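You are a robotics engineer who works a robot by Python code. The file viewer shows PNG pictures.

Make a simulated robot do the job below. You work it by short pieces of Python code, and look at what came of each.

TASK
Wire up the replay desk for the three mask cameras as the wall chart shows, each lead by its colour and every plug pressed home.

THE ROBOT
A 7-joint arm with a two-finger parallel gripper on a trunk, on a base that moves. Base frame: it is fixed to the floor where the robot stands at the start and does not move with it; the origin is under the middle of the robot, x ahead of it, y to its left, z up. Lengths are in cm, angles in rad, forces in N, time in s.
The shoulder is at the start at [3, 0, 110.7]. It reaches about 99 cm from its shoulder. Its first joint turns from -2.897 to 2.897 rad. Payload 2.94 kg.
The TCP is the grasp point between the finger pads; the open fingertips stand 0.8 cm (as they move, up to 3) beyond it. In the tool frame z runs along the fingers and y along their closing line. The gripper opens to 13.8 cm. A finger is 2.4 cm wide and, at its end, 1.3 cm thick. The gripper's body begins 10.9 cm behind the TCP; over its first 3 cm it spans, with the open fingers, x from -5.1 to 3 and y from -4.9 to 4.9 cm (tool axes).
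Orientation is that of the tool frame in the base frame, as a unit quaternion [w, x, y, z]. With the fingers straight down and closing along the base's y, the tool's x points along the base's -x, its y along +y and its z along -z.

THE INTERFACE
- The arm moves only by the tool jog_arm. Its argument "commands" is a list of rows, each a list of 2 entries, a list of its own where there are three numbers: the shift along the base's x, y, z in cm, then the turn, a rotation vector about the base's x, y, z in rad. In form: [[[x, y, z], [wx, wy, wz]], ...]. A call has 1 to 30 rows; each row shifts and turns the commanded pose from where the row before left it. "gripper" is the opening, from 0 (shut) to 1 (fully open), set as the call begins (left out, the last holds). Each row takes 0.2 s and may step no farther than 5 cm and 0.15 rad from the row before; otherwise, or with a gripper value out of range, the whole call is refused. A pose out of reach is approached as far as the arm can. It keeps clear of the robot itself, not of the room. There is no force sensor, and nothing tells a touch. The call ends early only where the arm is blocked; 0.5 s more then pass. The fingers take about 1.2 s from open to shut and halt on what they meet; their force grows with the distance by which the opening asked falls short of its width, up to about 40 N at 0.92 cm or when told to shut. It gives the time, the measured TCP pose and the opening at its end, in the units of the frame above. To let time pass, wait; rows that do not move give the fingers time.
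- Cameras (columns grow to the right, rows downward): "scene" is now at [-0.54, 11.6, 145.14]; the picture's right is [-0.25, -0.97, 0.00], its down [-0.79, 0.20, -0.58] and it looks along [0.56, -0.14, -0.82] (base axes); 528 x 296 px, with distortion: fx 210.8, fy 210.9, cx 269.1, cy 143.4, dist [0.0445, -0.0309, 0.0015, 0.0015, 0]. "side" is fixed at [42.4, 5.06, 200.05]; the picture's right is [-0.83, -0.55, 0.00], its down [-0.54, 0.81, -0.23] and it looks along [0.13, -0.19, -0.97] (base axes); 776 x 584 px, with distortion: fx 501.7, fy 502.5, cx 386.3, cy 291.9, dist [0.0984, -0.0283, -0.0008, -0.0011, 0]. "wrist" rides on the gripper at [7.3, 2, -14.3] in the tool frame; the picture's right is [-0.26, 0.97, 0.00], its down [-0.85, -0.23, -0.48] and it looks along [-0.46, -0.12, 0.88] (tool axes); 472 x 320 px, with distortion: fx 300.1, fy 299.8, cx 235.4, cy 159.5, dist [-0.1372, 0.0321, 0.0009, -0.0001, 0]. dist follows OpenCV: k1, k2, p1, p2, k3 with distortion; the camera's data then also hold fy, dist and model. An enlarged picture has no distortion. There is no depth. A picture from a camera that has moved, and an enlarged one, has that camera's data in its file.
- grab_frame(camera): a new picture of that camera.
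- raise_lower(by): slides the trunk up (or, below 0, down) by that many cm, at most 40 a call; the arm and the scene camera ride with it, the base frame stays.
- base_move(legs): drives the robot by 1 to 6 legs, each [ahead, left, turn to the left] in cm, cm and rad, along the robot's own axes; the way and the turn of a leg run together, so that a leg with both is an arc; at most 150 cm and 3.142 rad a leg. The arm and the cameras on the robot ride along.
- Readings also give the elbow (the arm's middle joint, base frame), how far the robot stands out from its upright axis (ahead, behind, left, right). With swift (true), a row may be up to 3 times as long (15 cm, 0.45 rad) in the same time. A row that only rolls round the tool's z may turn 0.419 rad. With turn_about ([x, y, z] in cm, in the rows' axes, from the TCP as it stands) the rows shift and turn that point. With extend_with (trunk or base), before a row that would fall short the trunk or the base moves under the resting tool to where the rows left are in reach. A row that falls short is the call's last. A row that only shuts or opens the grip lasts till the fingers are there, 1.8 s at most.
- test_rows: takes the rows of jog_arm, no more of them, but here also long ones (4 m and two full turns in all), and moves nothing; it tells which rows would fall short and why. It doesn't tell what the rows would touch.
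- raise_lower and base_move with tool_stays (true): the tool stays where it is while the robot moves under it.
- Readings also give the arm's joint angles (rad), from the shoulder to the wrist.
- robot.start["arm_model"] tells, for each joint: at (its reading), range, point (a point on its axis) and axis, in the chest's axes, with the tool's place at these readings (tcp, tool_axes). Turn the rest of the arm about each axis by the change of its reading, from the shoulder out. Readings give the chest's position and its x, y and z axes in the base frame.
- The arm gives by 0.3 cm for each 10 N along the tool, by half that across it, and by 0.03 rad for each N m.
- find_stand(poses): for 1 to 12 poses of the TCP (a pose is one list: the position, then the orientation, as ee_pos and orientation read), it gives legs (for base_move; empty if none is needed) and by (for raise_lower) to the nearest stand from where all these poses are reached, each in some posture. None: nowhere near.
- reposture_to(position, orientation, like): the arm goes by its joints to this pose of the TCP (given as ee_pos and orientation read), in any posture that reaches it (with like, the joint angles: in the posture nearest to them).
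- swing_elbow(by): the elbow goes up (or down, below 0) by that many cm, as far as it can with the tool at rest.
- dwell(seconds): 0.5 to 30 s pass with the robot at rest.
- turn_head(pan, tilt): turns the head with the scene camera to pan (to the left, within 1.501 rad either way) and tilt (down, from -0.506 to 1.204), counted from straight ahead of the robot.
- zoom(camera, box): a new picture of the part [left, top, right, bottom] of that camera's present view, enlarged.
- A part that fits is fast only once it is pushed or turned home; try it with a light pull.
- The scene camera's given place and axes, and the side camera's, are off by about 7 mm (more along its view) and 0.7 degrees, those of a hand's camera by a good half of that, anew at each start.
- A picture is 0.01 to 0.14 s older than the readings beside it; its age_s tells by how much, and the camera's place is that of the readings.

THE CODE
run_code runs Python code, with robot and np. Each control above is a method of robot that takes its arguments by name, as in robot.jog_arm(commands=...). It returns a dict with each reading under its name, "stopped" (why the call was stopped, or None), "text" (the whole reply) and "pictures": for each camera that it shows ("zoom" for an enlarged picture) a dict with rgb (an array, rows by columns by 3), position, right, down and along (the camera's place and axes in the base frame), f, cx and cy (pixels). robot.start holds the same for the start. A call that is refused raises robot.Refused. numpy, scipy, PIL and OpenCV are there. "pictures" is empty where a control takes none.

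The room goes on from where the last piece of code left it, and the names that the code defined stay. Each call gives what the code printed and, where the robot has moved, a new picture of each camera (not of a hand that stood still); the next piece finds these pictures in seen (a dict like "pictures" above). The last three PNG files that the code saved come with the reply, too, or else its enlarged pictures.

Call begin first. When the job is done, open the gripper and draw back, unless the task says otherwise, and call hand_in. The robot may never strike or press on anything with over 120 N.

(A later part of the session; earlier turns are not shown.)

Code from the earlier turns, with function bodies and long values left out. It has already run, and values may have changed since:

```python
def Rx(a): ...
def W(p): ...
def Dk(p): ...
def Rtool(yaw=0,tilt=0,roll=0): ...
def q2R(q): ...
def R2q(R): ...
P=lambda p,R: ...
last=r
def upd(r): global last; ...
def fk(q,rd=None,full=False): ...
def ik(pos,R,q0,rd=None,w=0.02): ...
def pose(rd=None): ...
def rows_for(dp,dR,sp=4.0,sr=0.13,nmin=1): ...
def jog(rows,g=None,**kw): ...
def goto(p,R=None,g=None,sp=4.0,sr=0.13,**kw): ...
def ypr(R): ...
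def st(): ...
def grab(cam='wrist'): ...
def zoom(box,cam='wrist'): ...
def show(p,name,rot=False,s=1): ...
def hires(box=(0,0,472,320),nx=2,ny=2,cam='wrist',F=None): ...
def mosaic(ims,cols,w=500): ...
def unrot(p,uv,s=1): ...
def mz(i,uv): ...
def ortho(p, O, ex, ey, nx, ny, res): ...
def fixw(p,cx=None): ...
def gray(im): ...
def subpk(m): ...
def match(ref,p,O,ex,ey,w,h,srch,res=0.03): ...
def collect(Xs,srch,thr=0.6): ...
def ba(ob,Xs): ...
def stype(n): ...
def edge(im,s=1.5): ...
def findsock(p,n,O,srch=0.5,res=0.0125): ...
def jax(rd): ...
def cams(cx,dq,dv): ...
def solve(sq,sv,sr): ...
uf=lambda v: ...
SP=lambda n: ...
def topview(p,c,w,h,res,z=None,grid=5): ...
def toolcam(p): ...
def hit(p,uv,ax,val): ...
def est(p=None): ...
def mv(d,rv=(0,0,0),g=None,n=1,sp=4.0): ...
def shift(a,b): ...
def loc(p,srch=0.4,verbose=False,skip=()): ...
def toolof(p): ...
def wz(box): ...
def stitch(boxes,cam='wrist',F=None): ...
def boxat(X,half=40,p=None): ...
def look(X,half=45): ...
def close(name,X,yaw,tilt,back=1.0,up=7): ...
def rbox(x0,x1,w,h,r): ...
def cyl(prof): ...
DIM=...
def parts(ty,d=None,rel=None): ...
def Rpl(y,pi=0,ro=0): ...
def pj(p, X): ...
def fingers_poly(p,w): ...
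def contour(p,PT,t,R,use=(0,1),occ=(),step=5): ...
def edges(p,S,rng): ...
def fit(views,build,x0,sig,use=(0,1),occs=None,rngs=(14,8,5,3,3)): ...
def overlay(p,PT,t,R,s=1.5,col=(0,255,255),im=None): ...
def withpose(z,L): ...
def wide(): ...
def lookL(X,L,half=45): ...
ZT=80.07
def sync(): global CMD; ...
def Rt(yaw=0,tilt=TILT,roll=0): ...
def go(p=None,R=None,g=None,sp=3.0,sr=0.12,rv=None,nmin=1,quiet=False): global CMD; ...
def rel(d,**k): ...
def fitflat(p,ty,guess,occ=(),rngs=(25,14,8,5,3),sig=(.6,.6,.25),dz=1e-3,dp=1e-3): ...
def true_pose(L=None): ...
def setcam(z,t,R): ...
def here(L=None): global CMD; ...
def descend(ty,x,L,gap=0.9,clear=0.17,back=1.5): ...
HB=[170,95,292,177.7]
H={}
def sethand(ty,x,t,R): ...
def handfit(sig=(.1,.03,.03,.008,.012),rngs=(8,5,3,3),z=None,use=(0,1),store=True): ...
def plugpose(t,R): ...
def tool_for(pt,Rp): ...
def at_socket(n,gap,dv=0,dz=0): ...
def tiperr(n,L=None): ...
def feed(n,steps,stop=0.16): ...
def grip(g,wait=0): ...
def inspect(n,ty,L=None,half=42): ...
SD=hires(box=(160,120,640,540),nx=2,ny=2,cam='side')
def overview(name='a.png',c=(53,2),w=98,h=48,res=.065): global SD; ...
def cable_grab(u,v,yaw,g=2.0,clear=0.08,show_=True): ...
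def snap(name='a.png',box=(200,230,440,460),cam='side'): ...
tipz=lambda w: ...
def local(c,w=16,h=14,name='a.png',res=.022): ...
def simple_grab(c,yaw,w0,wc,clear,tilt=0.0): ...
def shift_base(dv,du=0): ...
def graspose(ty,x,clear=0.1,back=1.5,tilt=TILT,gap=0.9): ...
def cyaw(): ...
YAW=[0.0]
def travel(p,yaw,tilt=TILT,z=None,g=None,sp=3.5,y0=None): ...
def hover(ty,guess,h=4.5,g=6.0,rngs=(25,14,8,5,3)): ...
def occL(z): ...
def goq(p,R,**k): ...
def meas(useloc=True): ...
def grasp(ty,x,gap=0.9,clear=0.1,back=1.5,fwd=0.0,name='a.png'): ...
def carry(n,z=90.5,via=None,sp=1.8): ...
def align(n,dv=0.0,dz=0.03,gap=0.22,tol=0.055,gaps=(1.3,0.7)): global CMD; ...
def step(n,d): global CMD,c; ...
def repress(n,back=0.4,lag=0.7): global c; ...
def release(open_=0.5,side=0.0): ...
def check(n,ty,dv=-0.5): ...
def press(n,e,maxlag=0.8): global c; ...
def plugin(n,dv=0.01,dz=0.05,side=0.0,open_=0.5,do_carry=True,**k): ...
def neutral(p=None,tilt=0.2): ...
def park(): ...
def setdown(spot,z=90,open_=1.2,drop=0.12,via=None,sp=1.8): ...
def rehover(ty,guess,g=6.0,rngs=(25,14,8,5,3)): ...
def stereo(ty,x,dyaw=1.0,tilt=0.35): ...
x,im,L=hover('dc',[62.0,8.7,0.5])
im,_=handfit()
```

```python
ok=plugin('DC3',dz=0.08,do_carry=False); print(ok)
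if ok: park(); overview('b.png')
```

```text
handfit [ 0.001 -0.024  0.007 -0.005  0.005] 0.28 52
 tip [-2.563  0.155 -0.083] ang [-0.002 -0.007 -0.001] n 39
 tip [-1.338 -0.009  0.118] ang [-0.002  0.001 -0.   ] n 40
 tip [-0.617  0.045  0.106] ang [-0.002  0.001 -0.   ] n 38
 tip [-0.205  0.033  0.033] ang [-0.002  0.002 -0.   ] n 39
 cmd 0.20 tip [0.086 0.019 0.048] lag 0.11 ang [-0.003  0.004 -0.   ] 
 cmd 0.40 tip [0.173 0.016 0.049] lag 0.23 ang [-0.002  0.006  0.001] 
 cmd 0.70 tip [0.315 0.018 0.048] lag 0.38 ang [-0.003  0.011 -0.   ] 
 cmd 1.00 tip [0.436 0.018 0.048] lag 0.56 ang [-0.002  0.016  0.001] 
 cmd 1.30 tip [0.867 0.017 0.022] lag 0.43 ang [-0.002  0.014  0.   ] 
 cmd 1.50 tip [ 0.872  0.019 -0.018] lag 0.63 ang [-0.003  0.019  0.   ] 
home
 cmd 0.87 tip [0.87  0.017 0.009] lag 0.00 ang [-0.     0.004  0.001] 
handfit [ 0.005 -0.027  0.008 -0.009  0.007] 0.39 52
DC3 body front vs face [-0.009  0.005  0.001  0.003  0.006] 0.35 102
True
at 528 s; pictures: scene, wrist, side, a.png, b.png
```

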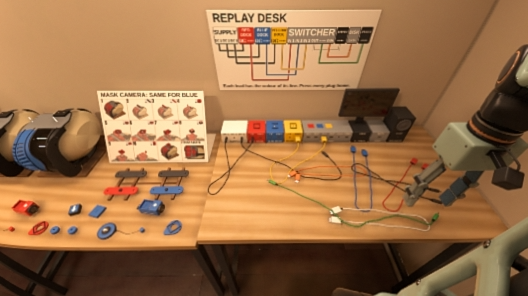

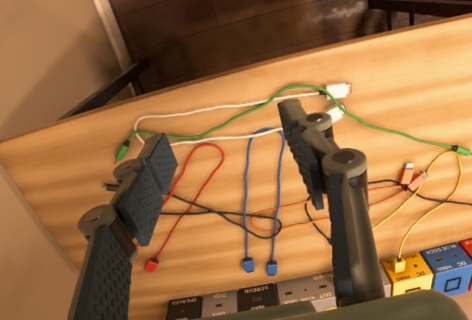

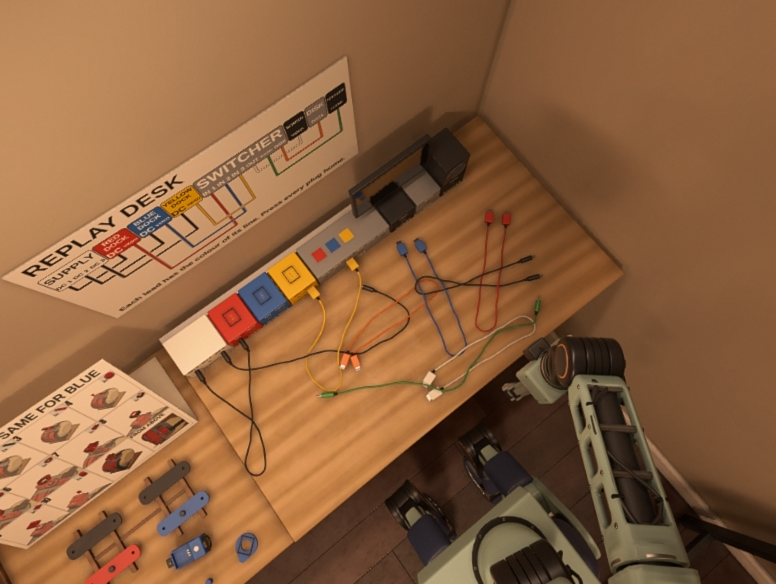

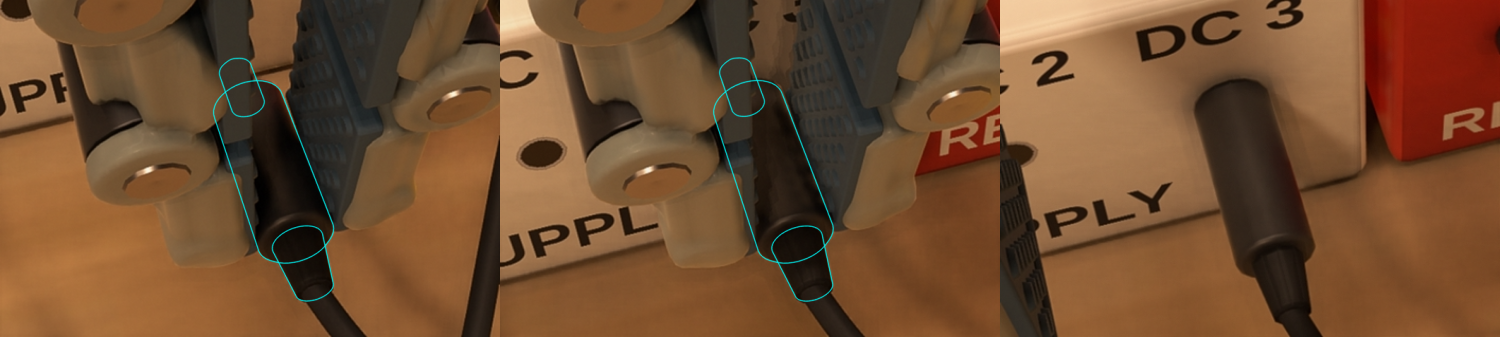

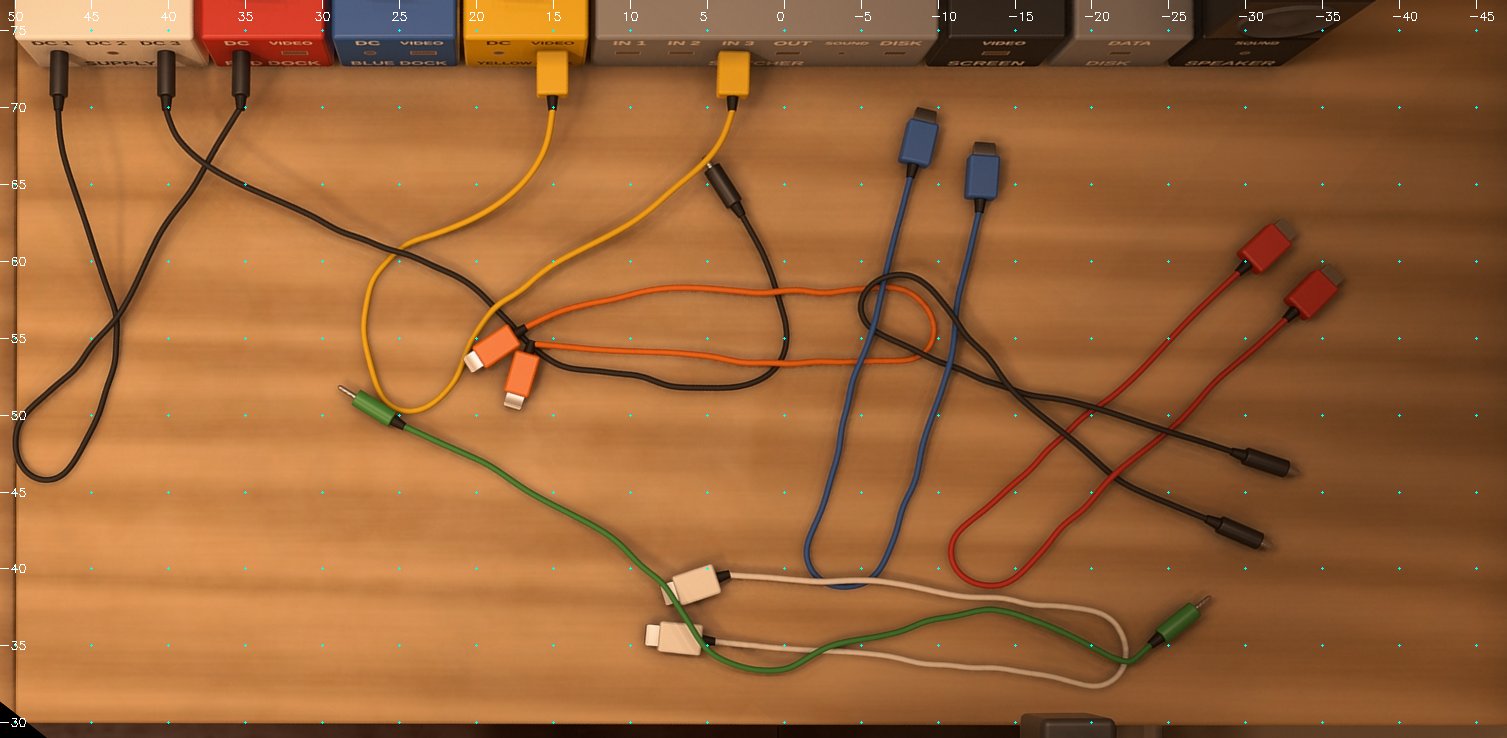

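```python
x,im,L=hover('dc',[65.9,4.6,0.58]); show(im,'a.png'); st()
```

```text
hover fit [66.018  4.748  0.566] 0.23 85 free [66.174  4.83   0.577 -0.197  0.082] 0.26 loc 28
t 532.3 uvz [64.038  3.45  87.72 ] yaw,tilt,roll [0.581, 0.251, 0.002] w 5.98 q [0.173, 0.785, -0.166, 1.489, 0.457, 0.763, -1.187] chest [  1.064  16.088 110.51 ]
at 532 s; pictures: scene, wrist, side, a.png
```

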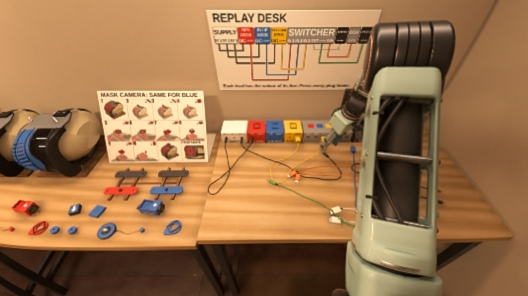

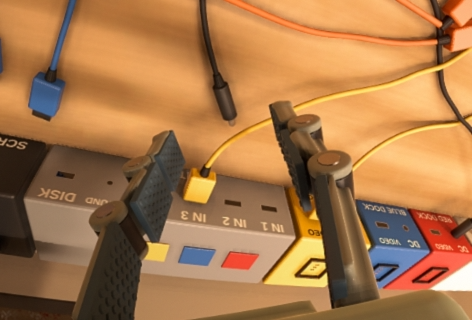

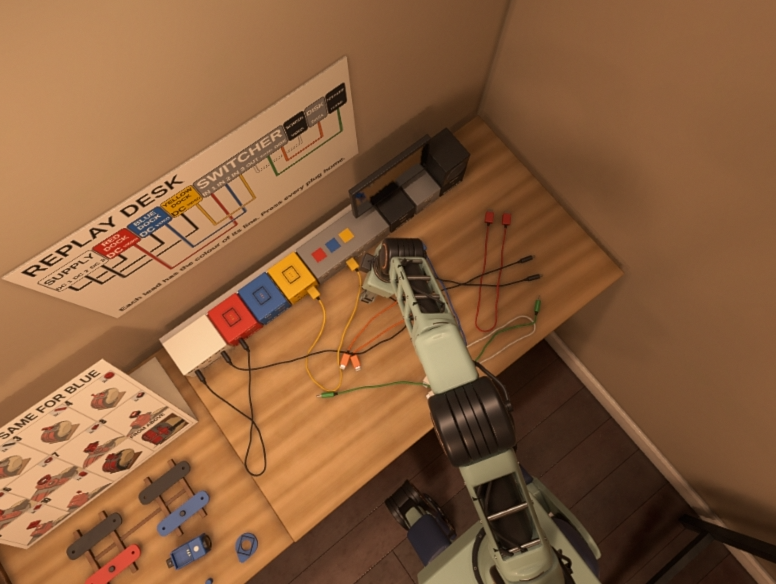

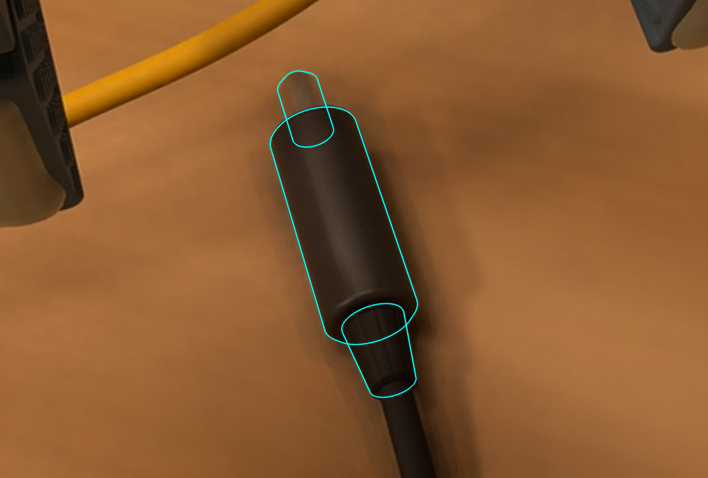

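```python
def grasp(ty,x,gap=0.9,clear=0.1,back=1.55,fwd=0.0,name='b.png',out=0.0,lat=0.0,lift=4):
    p,R=graspose(ty,x,clear,back,gap=gap); ax=np.array([np.cos(x[2]),np.sin(x[2]),0]); ay=np.array([-ax[1],ax[0],0])
    go(p+[0,0,1.5]+fwd*ax+lat*ay,R,g=DIM[ty]['W']+gap); t,Rr,n=meas(); z=setcam(zoom(HB),t,Rr)
    x2,e,k,im=fitflat(z,ty,x,occL(z),rngs=(12,6,4,3),sig=(.2,.2,.05)); print('low fit',x2[:3],round(e,2),k,'loc',n)
    p,R=graspose(ty,x2,clear,back,gap=gap); p=p+lat*ay
    if fwd: goq(p+fwd*ax,R,sp=.8)
    goq(p,R,sp=0.8); t,Rr,n=meas()
    if t[2]-p[2]>0.14: goq(p,R); t,Rr,n=meas()
    z=setcam(zoom(HB),t,Rr)
    x3,e,k,im0=fitflat(z,ty,x2,occL(z),rngs=(12,6,4,3,3),sig=(.2,.2,.05),dz=.015 if n>=6 else .04,dp=.005); print('grasp fit',x3,round(e,2),k,'err',t-p,'loc',n)
    w=grip(0,.5)
    H.clear(); pt=np.array([x3[0],x3[1],ZT+DIM[ty]['H']/2+x3[3]]); Rp=Rpl(x3[2],x3[4]); th,Rh=Rr.T@(pt-t),Rr.T@Rp
    ang=np.arctan2(Rh[2,0],-Rh[0,0]); th[1]=-0.08
    Rh=np.array([[-np.cos(ang),0,np.sin(ang)],[0,1,0],[-np.sin(ang),0,-np.cos(ang)]]).T
    H.update(ty=ty,t=th,R=Rh,t0=th.copy(),R0=Rh.copy()); print('width',w,'in hand',th,'angle %.3f'%ang)
    if out: rel(out*ax+[0,0,.3],sp=1)
    rel([0,0,lift],sp=1.3); im2,z2=handfit(store=False)
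    show(mosaic([im0,im2],2,480),name); return abs(w-DIM[ty]['W'])<0.2
if grasp('dc',x,fwd=-1.2,out=-2.0):
    ok=plugin('YDC',dz=0.07,z=89.5); print(ok)
```

```text
low fit [66.01   4.751  0.568] 0.42 60 loc 33
grasp fit [66.007  4.769  0.571 -0.     0.002] 0.45 67 err [-0.003 -0.105 -0.056] loc 37
width 1.2 in hand [-1.625 -0.08   3.061] angle 0.248
handfit [-0.027 -0.014  0.001 -0.     0.003] 0.11 51
handfit [-0.022 -0.014  0.003  0.     0.004] 0.16 51
 tip [-2.309  0.128 -0.104] ang [-0.001 -0.01   0.   ] n 43
 tip [-1.378  0.012  0.155] ang [-0.    -0.001  0.   ] n 43
 tip [-0.579  0.012  0.094] ang [-0.001 -0.001  0.   ] n 40
 tip [-0.283  0.005 -0.012] ang [-0.001 -0.     0.   ] n 43
 tip [-0.278  0.009  0.088] ang [-0.    -0.001  0.   ] n 43
 cmd 0.20 tip [0.136 0.021 0.173] lag 0.06 ang [0.001 0.005 0.002] 
 cmd 0.40 tip [0.193 0.022 0.173] lag 0.21 ang [0.    0.007 0.002] 
 cmd 0.70 tip [0.317 0.024 0.173] lag 0.38 ang [0.    0.011 0.002] 
 cmd 1.00 tip [0.443 0.022 0.168] lag 0.56 ang [0.002 0.013 0.003] 
 cmd 1.30 tip [0.847 0.02  0.147] lag 0.45 ang [0.001 0.013 0.003] 
 cmd 1.50 tip [0.87  0.019 0.141] lag 0.63 ang [0.002 0.014 0.003] 
home
 cmd 0.87 tip [0.882 0.024 0.088] lag -0.01 ang [0.002 0.004 0.003] 
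handfit [-0.014 -0.017  0.003 -0.004  0.004] 0.2 50
YDC body front vs face [0.021 0.016 0.001 0.001 0.003] 0.31 102
True
at 558 s; pictures: scene, wrist, side, b.png, a.png
```

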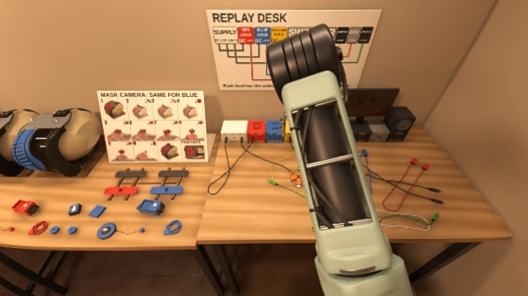

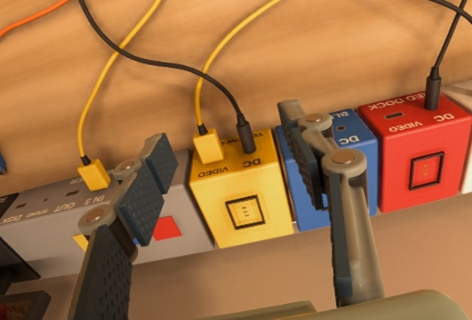

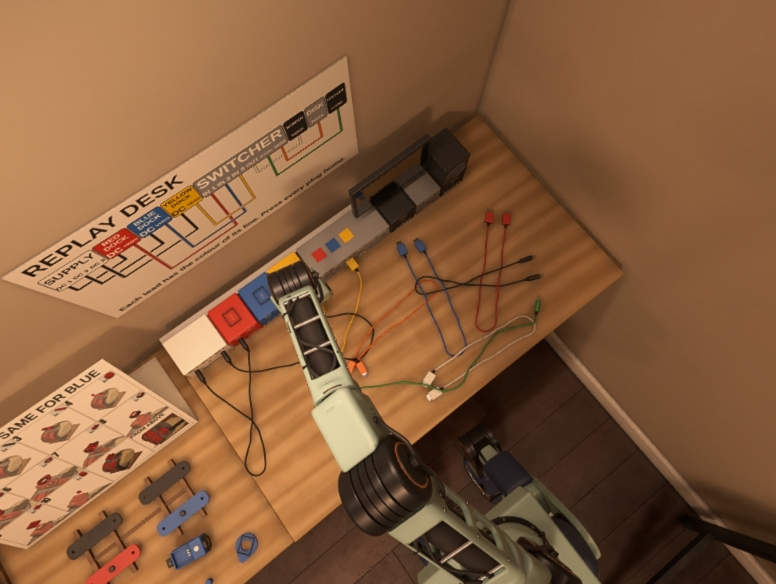

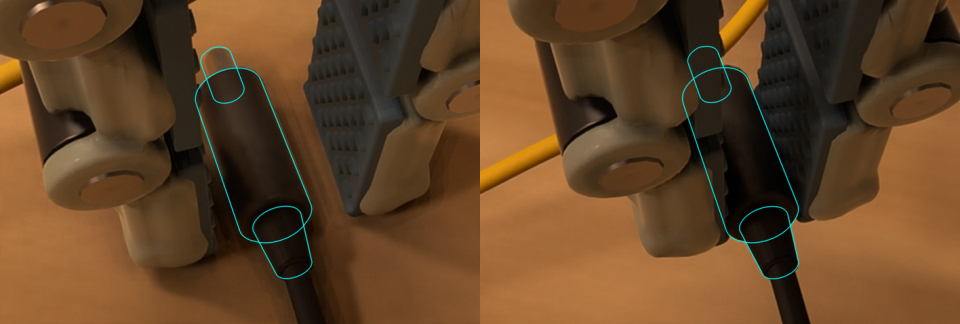

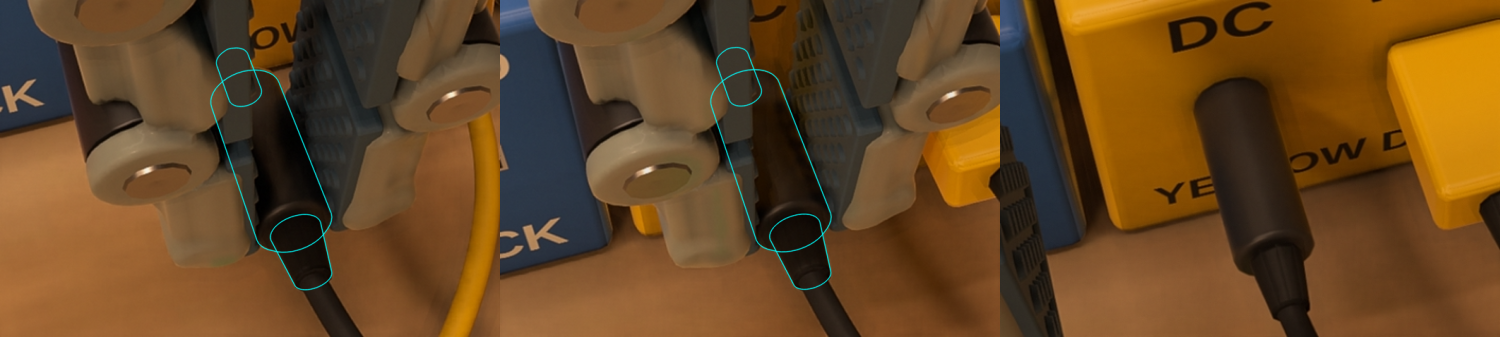

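```python
park(); overview('a.png',c=(53,-3),w=76,h=44,res=.055)
```

```text
at 564 s; pictures: scene, wrist, side, a.png
```

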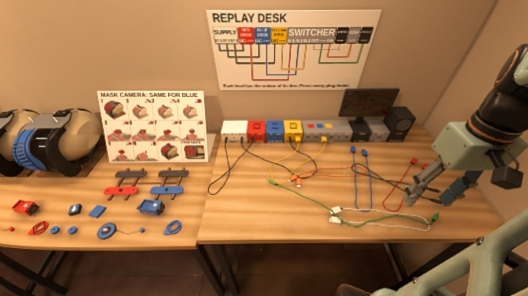

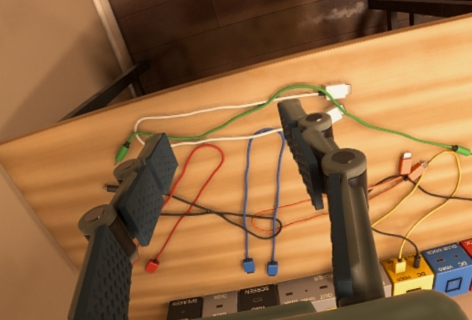

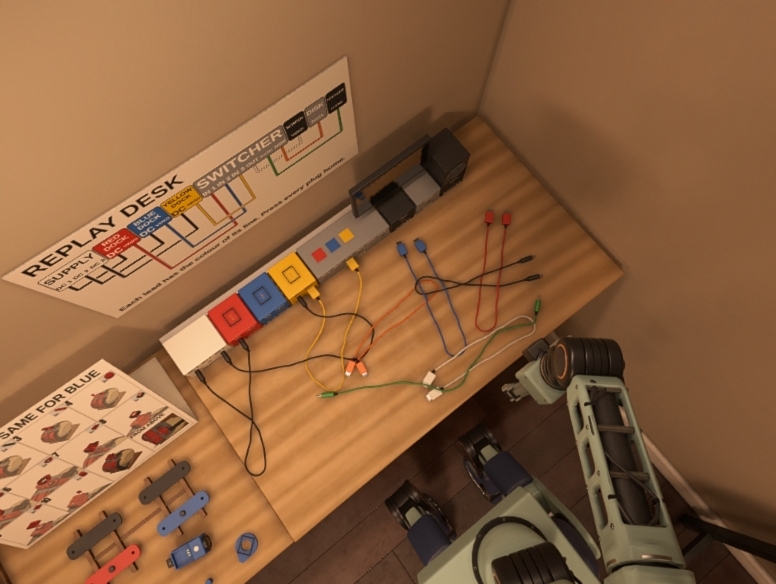

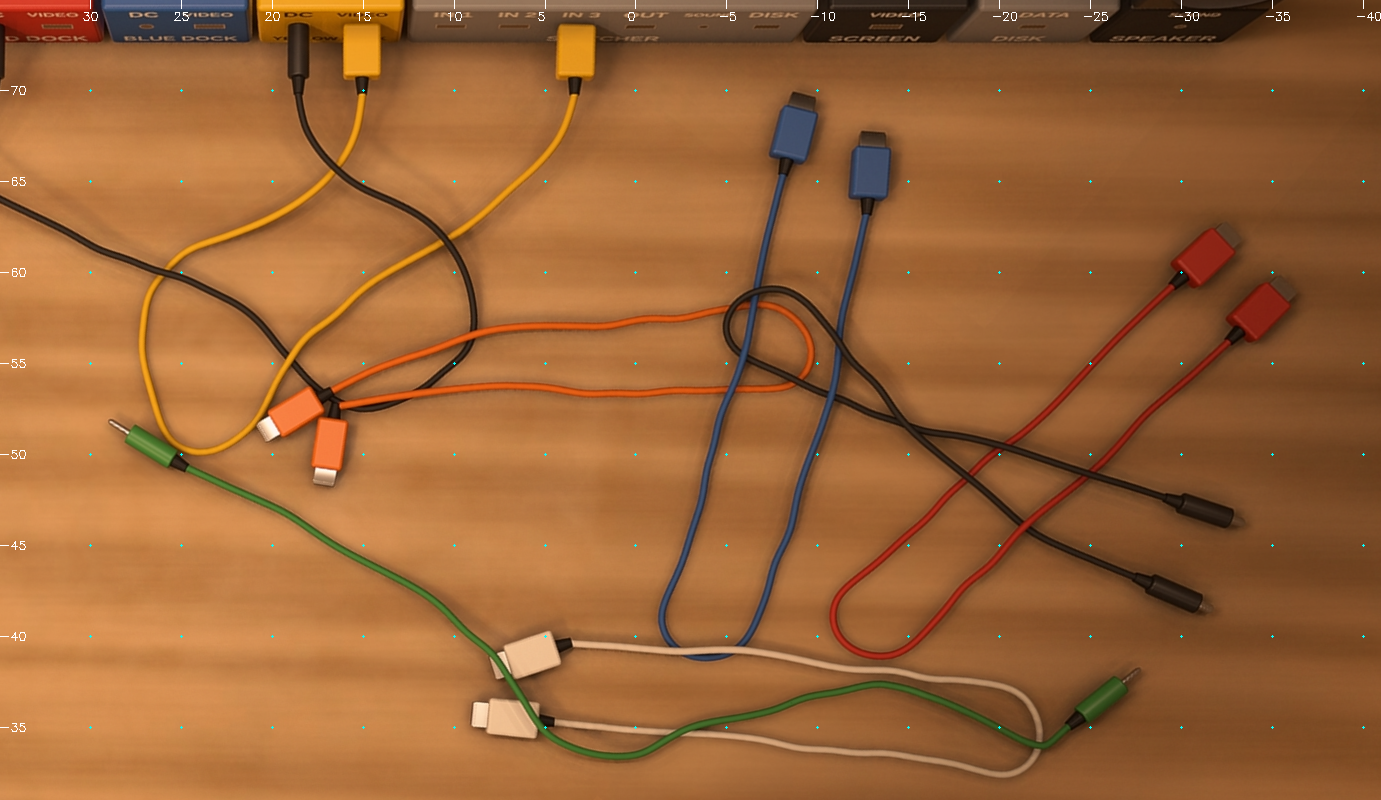

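```python
R_=Rt(0.93,0); p_=np.array([47.5,-19.8,ZT+tipz(1.2)])-R_@np.array([0,-.09,0])
travel([p_[0],p_[1],95],0.93,0,g=4.0); go(p_+[0,0,3.5],R_); t,Rr,n=meas()
z=setcam(zoom([140,20,320,142]),t,Rr); show(topview(z,(47.5,-19.8),10,10,.016,z=ZT+.4,grid=1),'a.png'); st()
```

```text
t 567.4 uvz [ 47.244 -19.782  86.53 ] yaw,tilt,roll [0.929, -0.0, 0.0] w 3.98 q [0.562, 0.78, -0.18, 1.515, 0.168, 0.864, -1.74] chest [  1.082  16.158 110.63 ]
at 567 s; pictures: scene, wrist, side, a.png
```

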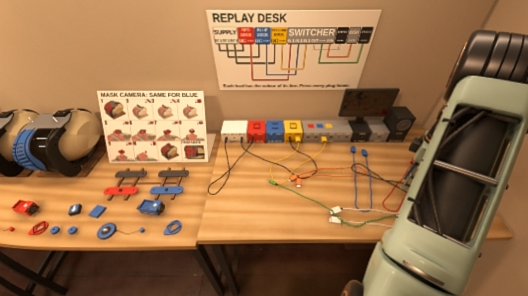

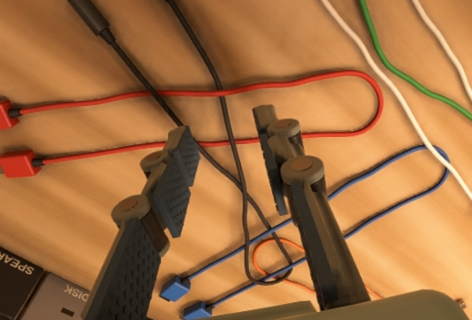

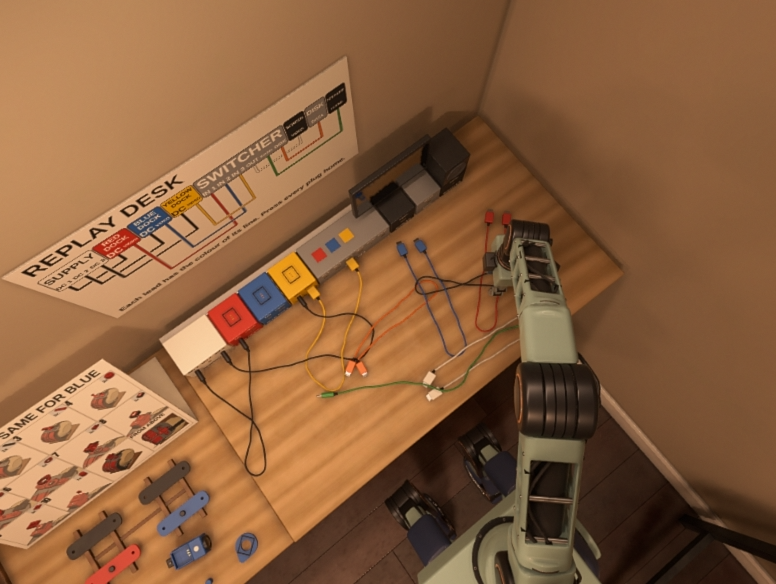

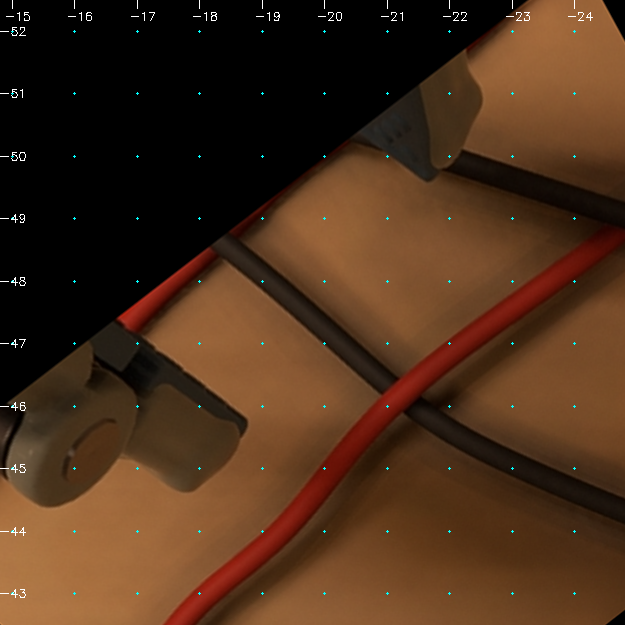

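```python
R_=Rt(0.85,0); p_=np.array([47.45,-19.7,ZT+tipz(1.3)+0.02])-R_@np.array([0,-.09,0])
go(p_+[0,0,1.0],R_,g=1.3); meas(); goq(p_,R_,sp=.6); t,Rr,n=meas(); print(t-p_)
print(grip(0,.5)); rel([0,0,1.0],sp=.6); print(last['width']); z1=zoom([160,60,300,155])
if last['width']>.18:
    go([51,-9,87],Rt(1.1,0),sp=1.0); YAW[0]=1.1; print(last['width']); z2=zoom([100,0,380,190])
    show(mosaic([z1['rgb'][::-1,::-1],z2['rgb'][::-1,::-1]],2,600),'a.png')
```

```text
[ 0.137  0.251 -0.019]
0.24
0.24
0.24
at 576 s; pictures: scene, wrist, side, a.png
```

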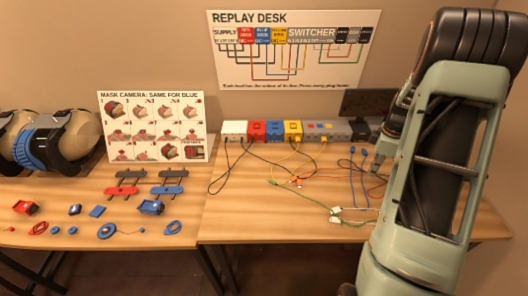

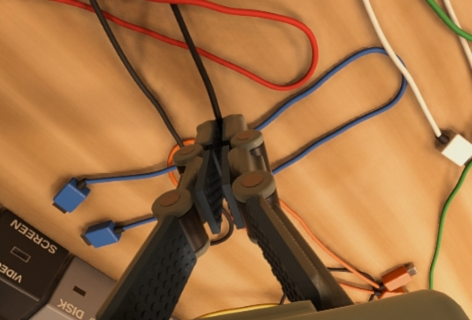

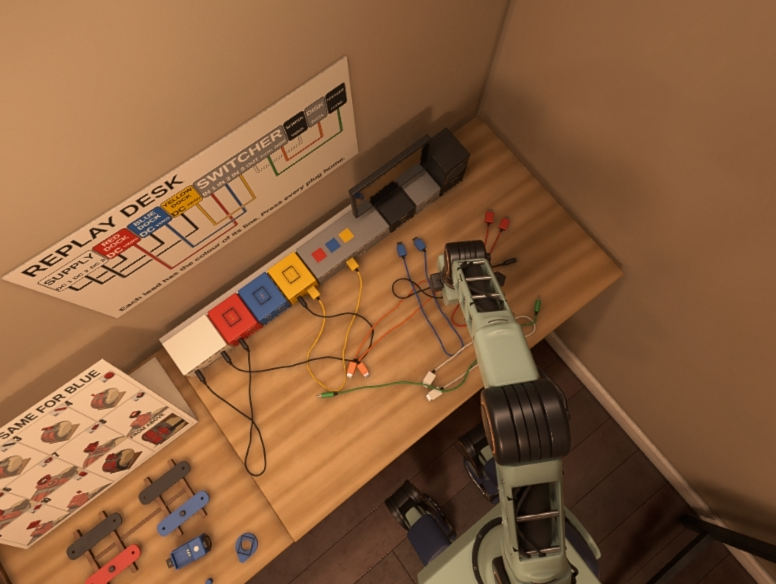

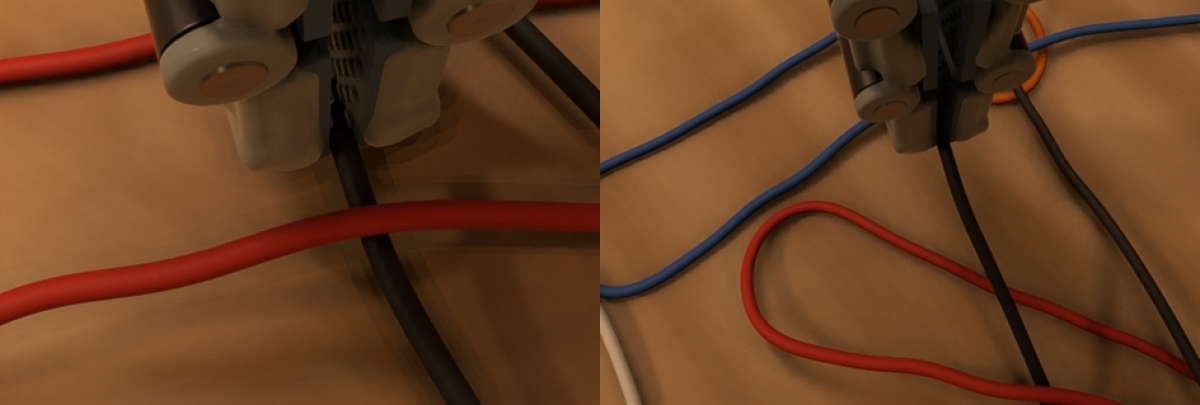

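```python
ims=[]
for p,y in [([52,-2,87],1.3),([52,2,90],1.4),([52,3,99],1.4)]:
    go(p,Rt(y,0),sp=1.0); YAW[0]=y; upd(robot.dwell(seconds=.5)); print(last['width']); ims.append(grab()['rgb'][::-1,::-1])
show(mosaic(ims,3,472),'a.png')
```

```text
0.24
0.24
0.24
at 585 s; pictures: scene, wrist, side, a.png
```

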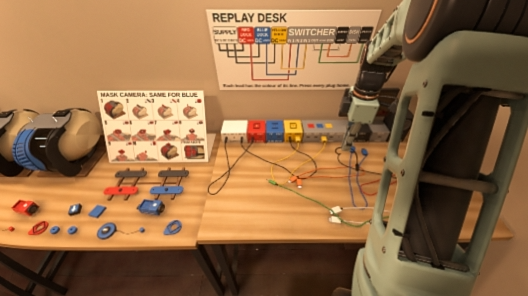

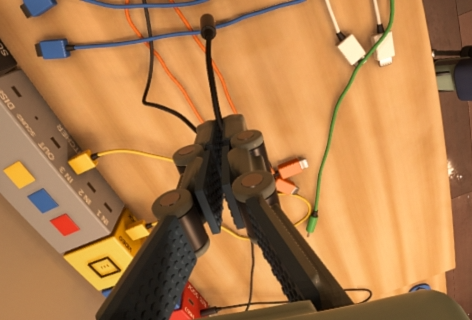

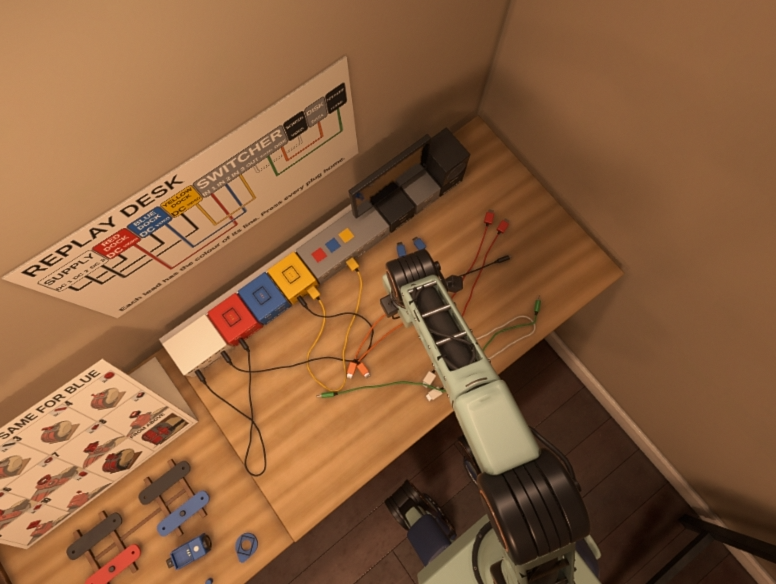

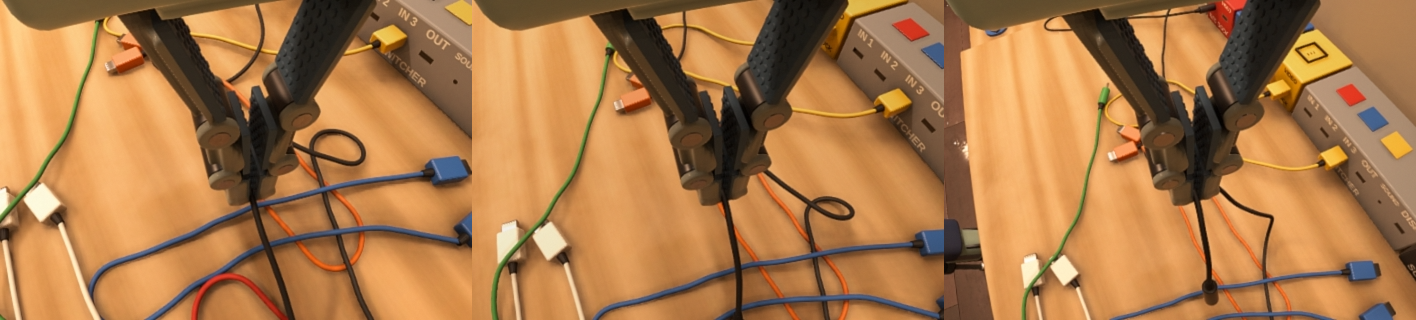

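```python
ims=[]
for p,y in [([54,22,98],1.5),([54,33,98],1.5),([53,42,99],1.5)]:
    go(p,Rt(y,0),sp=1.1); YAW[0]=y; upd(robot.dwell(seconds=.5)); print(last['width']); ims.append(zoom((330,195,540,350),'side')['rgb'])
show(mosaic(ims,3,520),'a.png')
```

```text
0.24
0.24
0.24
at 596 s; pictures: scene, wrist, side, a.png
```

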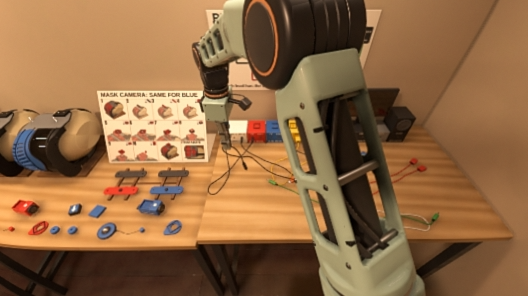

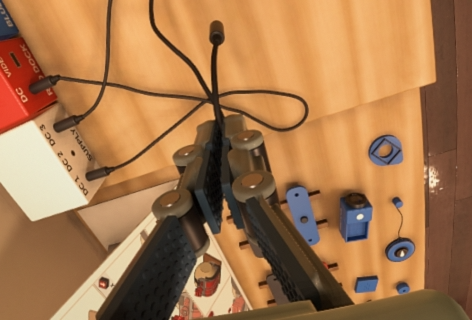

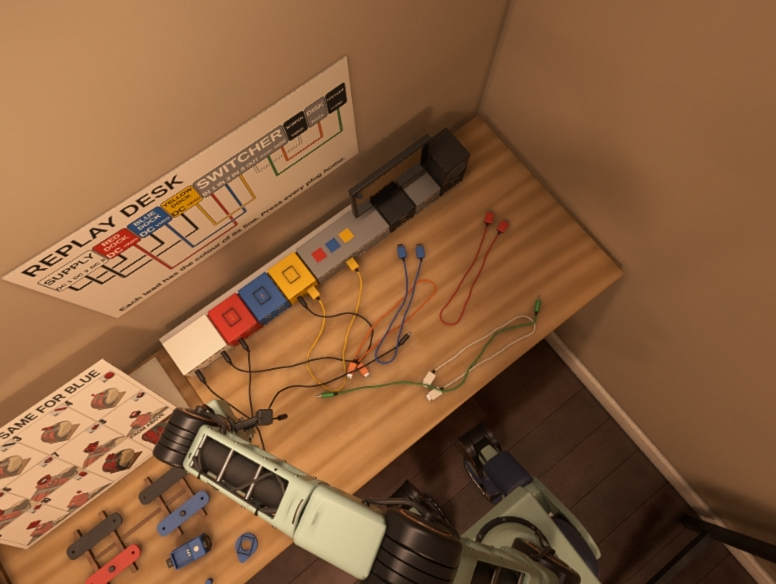

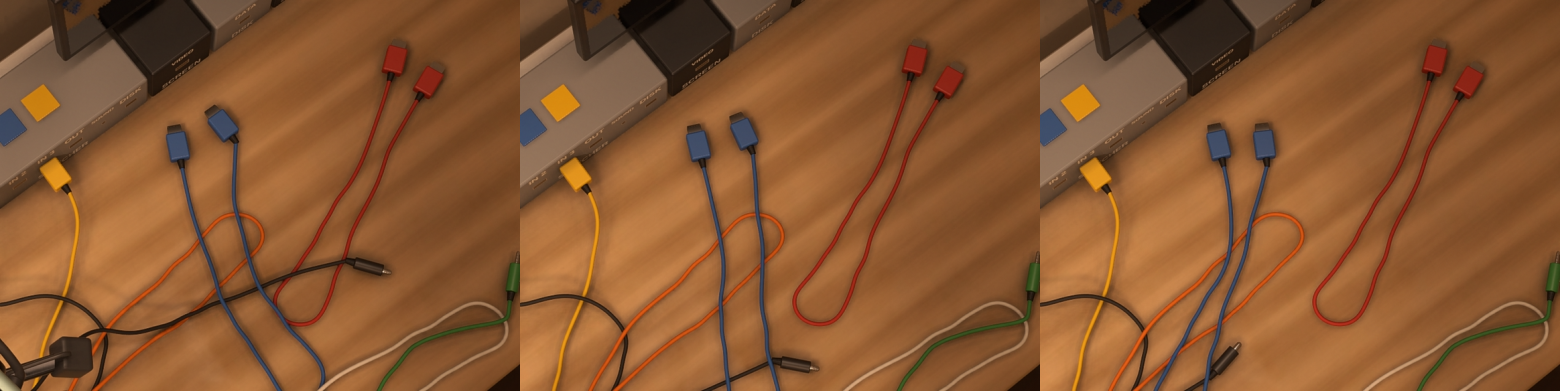

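```python
snap('a.png',(300,290,450,403),'side')
```

```text
at 598 s; pictures: a.png
```

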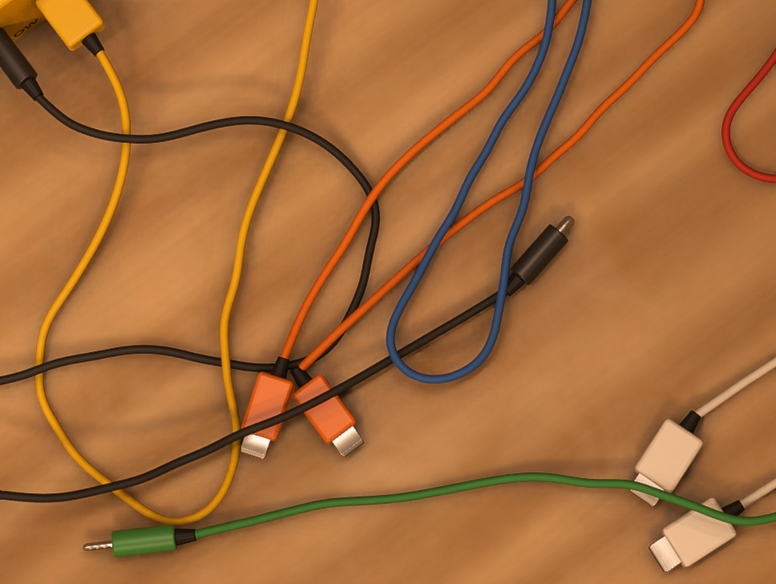

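```python
go([50,38,97],Rt(0.2,0),sp=1.0,sr=.06); YAW[0]=.2; upd(robot.dwell(seconds=1.0))
go([52,37,90],Rt(0.0,0),sp=.8); go([55,36,84.2],Rt(0.0,0),sp=.8); YAW[0]=0; upd(robot.dwell(seconds=.5))
grip(1.5,.8); rel([0,0,8],sp=2); park(); overview('a.png',c=(53,10),w=80,h=44,res=.058)
```

```text
at 619 s; pictures: scene, wrist, side, a.png
```

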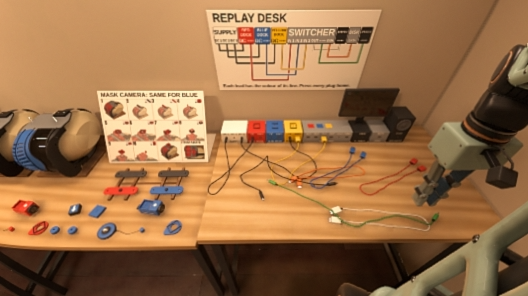

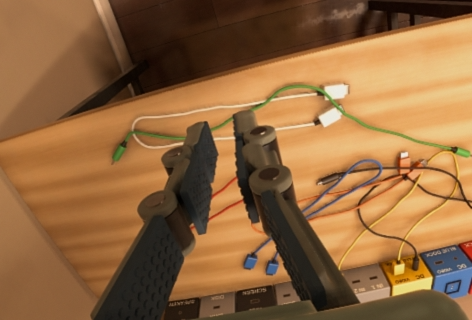

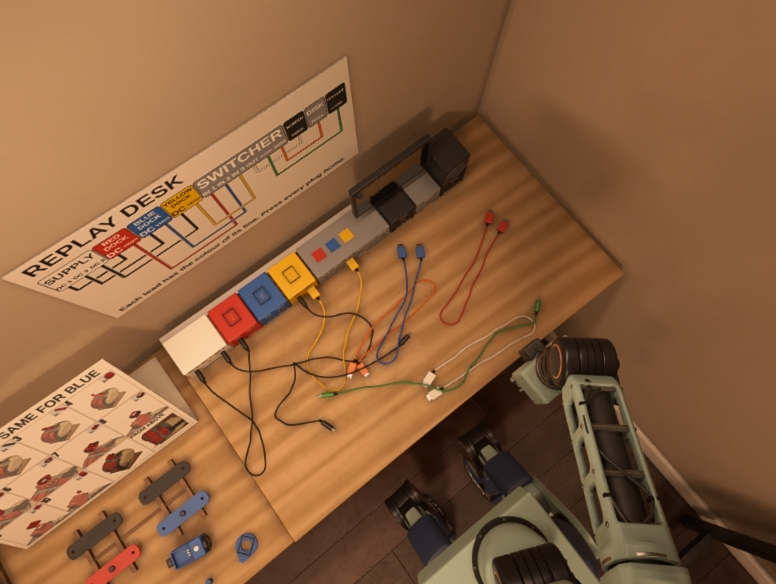

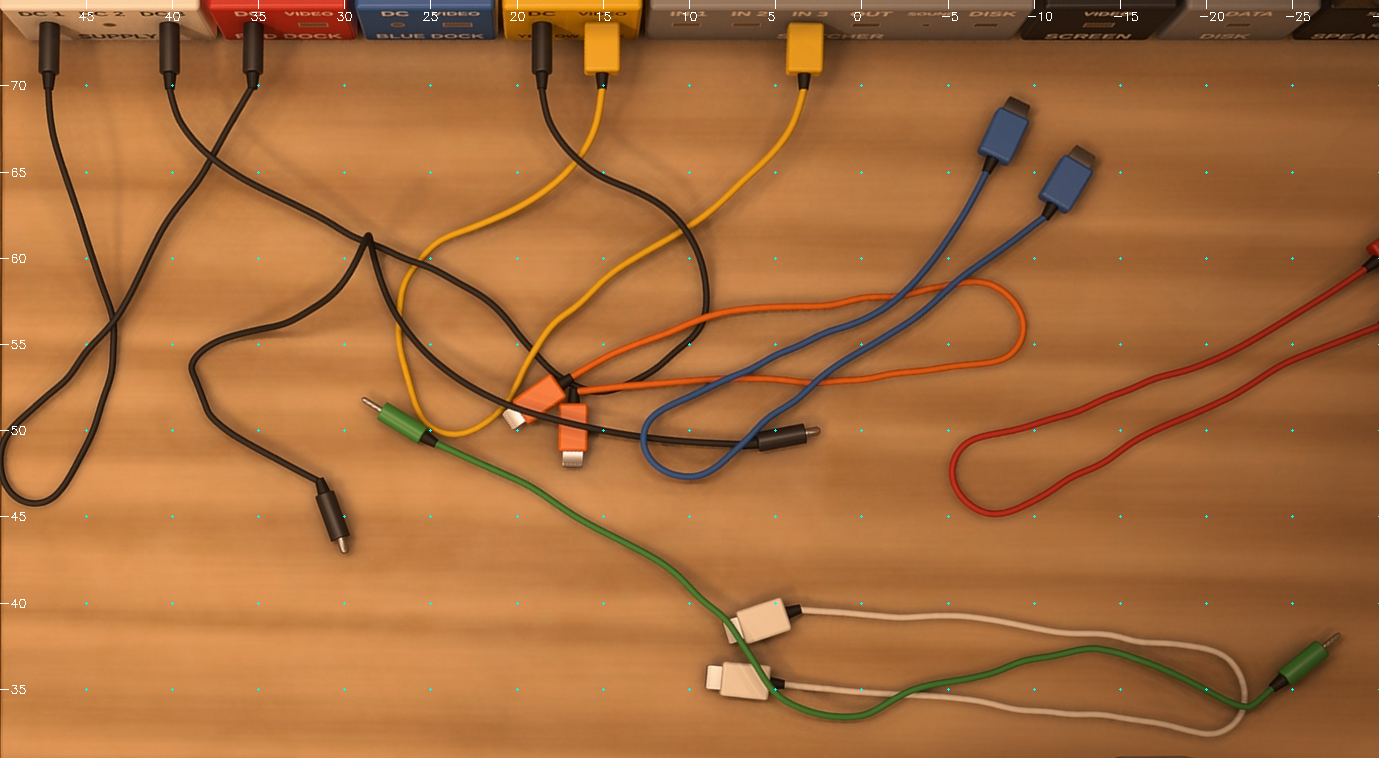

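```python
x,im,L=hover('dc',[49.9,3.3,-1.39]); show(im,'a.png')
ok=grasp('dc',x,fwd=2.6,lift=1.5); print(ok); st()
```

```text
hover fit [49.783  3.462 -1.388] 0.2 87 free [49.788  3.414 -1.381 -0.018  0.053] 0.15 loc 1
low fit [49.727  3.393 -1.386] 0.17 34 loc 0
grasp fit [49.578  3.176 -1.426  0.004 -0.   ] 0.19 70 err [-0.015  0.042  0.171] loc 0
width 1.16 in hand [-1.728 -0.08   3.318] angle 0.250
handfit [-0.405 -0.034 -0.013  0.003  0.01 ] 0.3 53
True
t 632.5 uvz [49.309  5.522 84.85 ] yaw,tilt,roll [-1.384, 0.249, 0.002] w 1.16 q [-0.023, 0.585, -0.122, 2.0, -0.354, 0.517, 1.602] chest [  1.082  16.158 110.62 ]
at 633 s; pictures: scene, wrist, side, a.png, b.png
```

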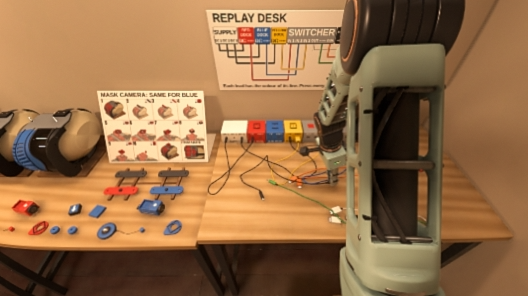

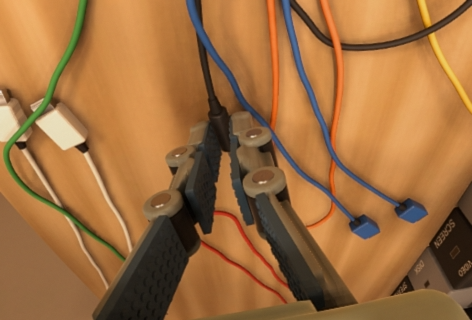

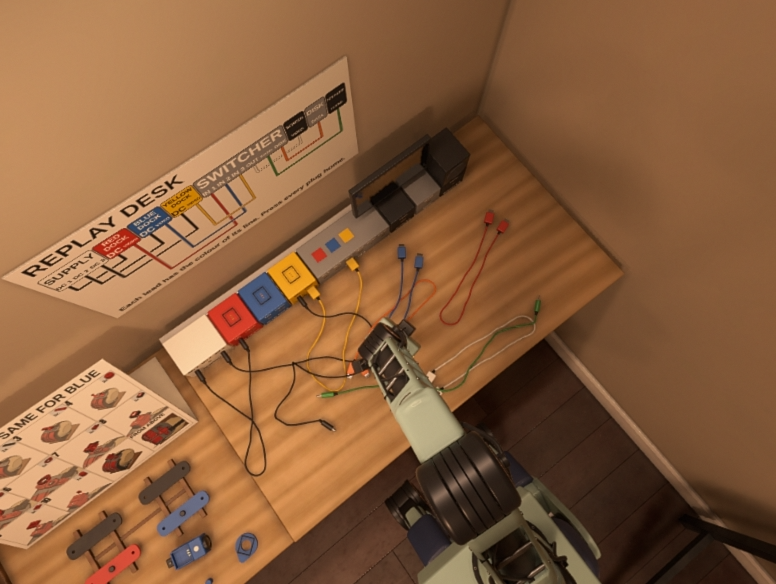

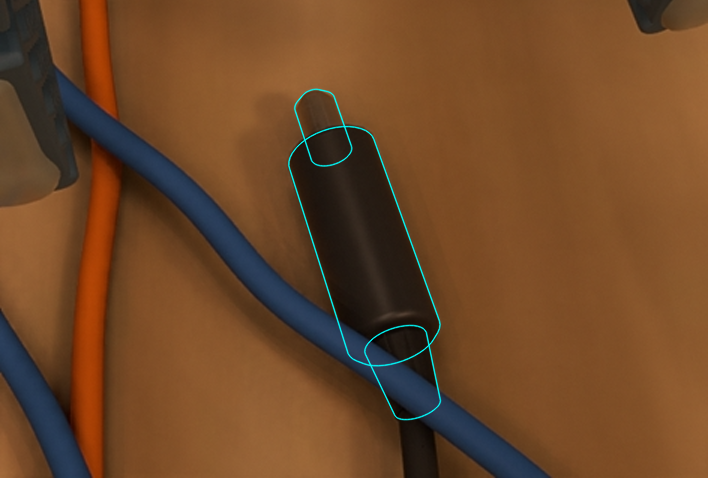

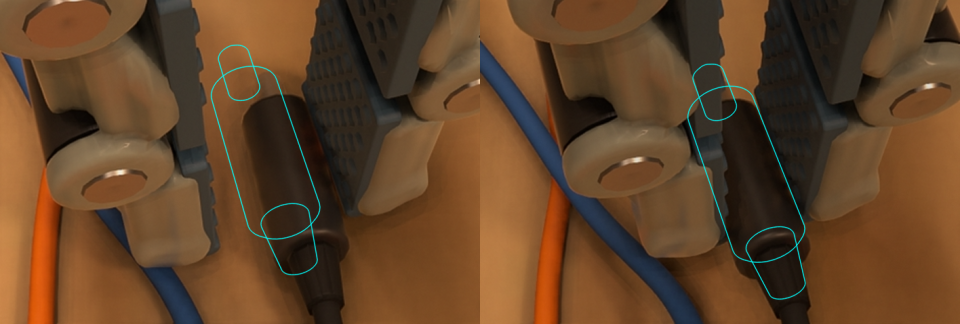

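```python
H['t']=H['t0']+H['R0']@np.array([-.8,0,0]); H['t0']=H['t'].copy(); im,_=handfit(sig=(.4,.03,.03,.008,.012),rngs=(20,10,5,3))
travel([42,9,85.5],-1.2,sp=1.0); travel([41,16,92],-1.0,sp=1.2); print(last['width'])
z1=zoom((290,290,450,410),'side')
travel([50,22,99],-0.5,sp=1.5)
setdown([68.3,25.2,0.0],z=93); x,im2=rehover('dc',[68.3,25.2,0.0]); show(mosaic([im,im2],2,480),'a.png')
```

```text
handfit [ 0.04  -0.034  0.008 -0.007  0.005] 0.37 63
1.19
set [ 0.036 -0.03   0.046]
hover fit [68.581 25.283 -0.025] 0.11 86 free [68.665 25.361  0.011 -0.037  0.031] 0.09 loc 42
at 650 s; pictures: scene, wrist, side, a.png
```

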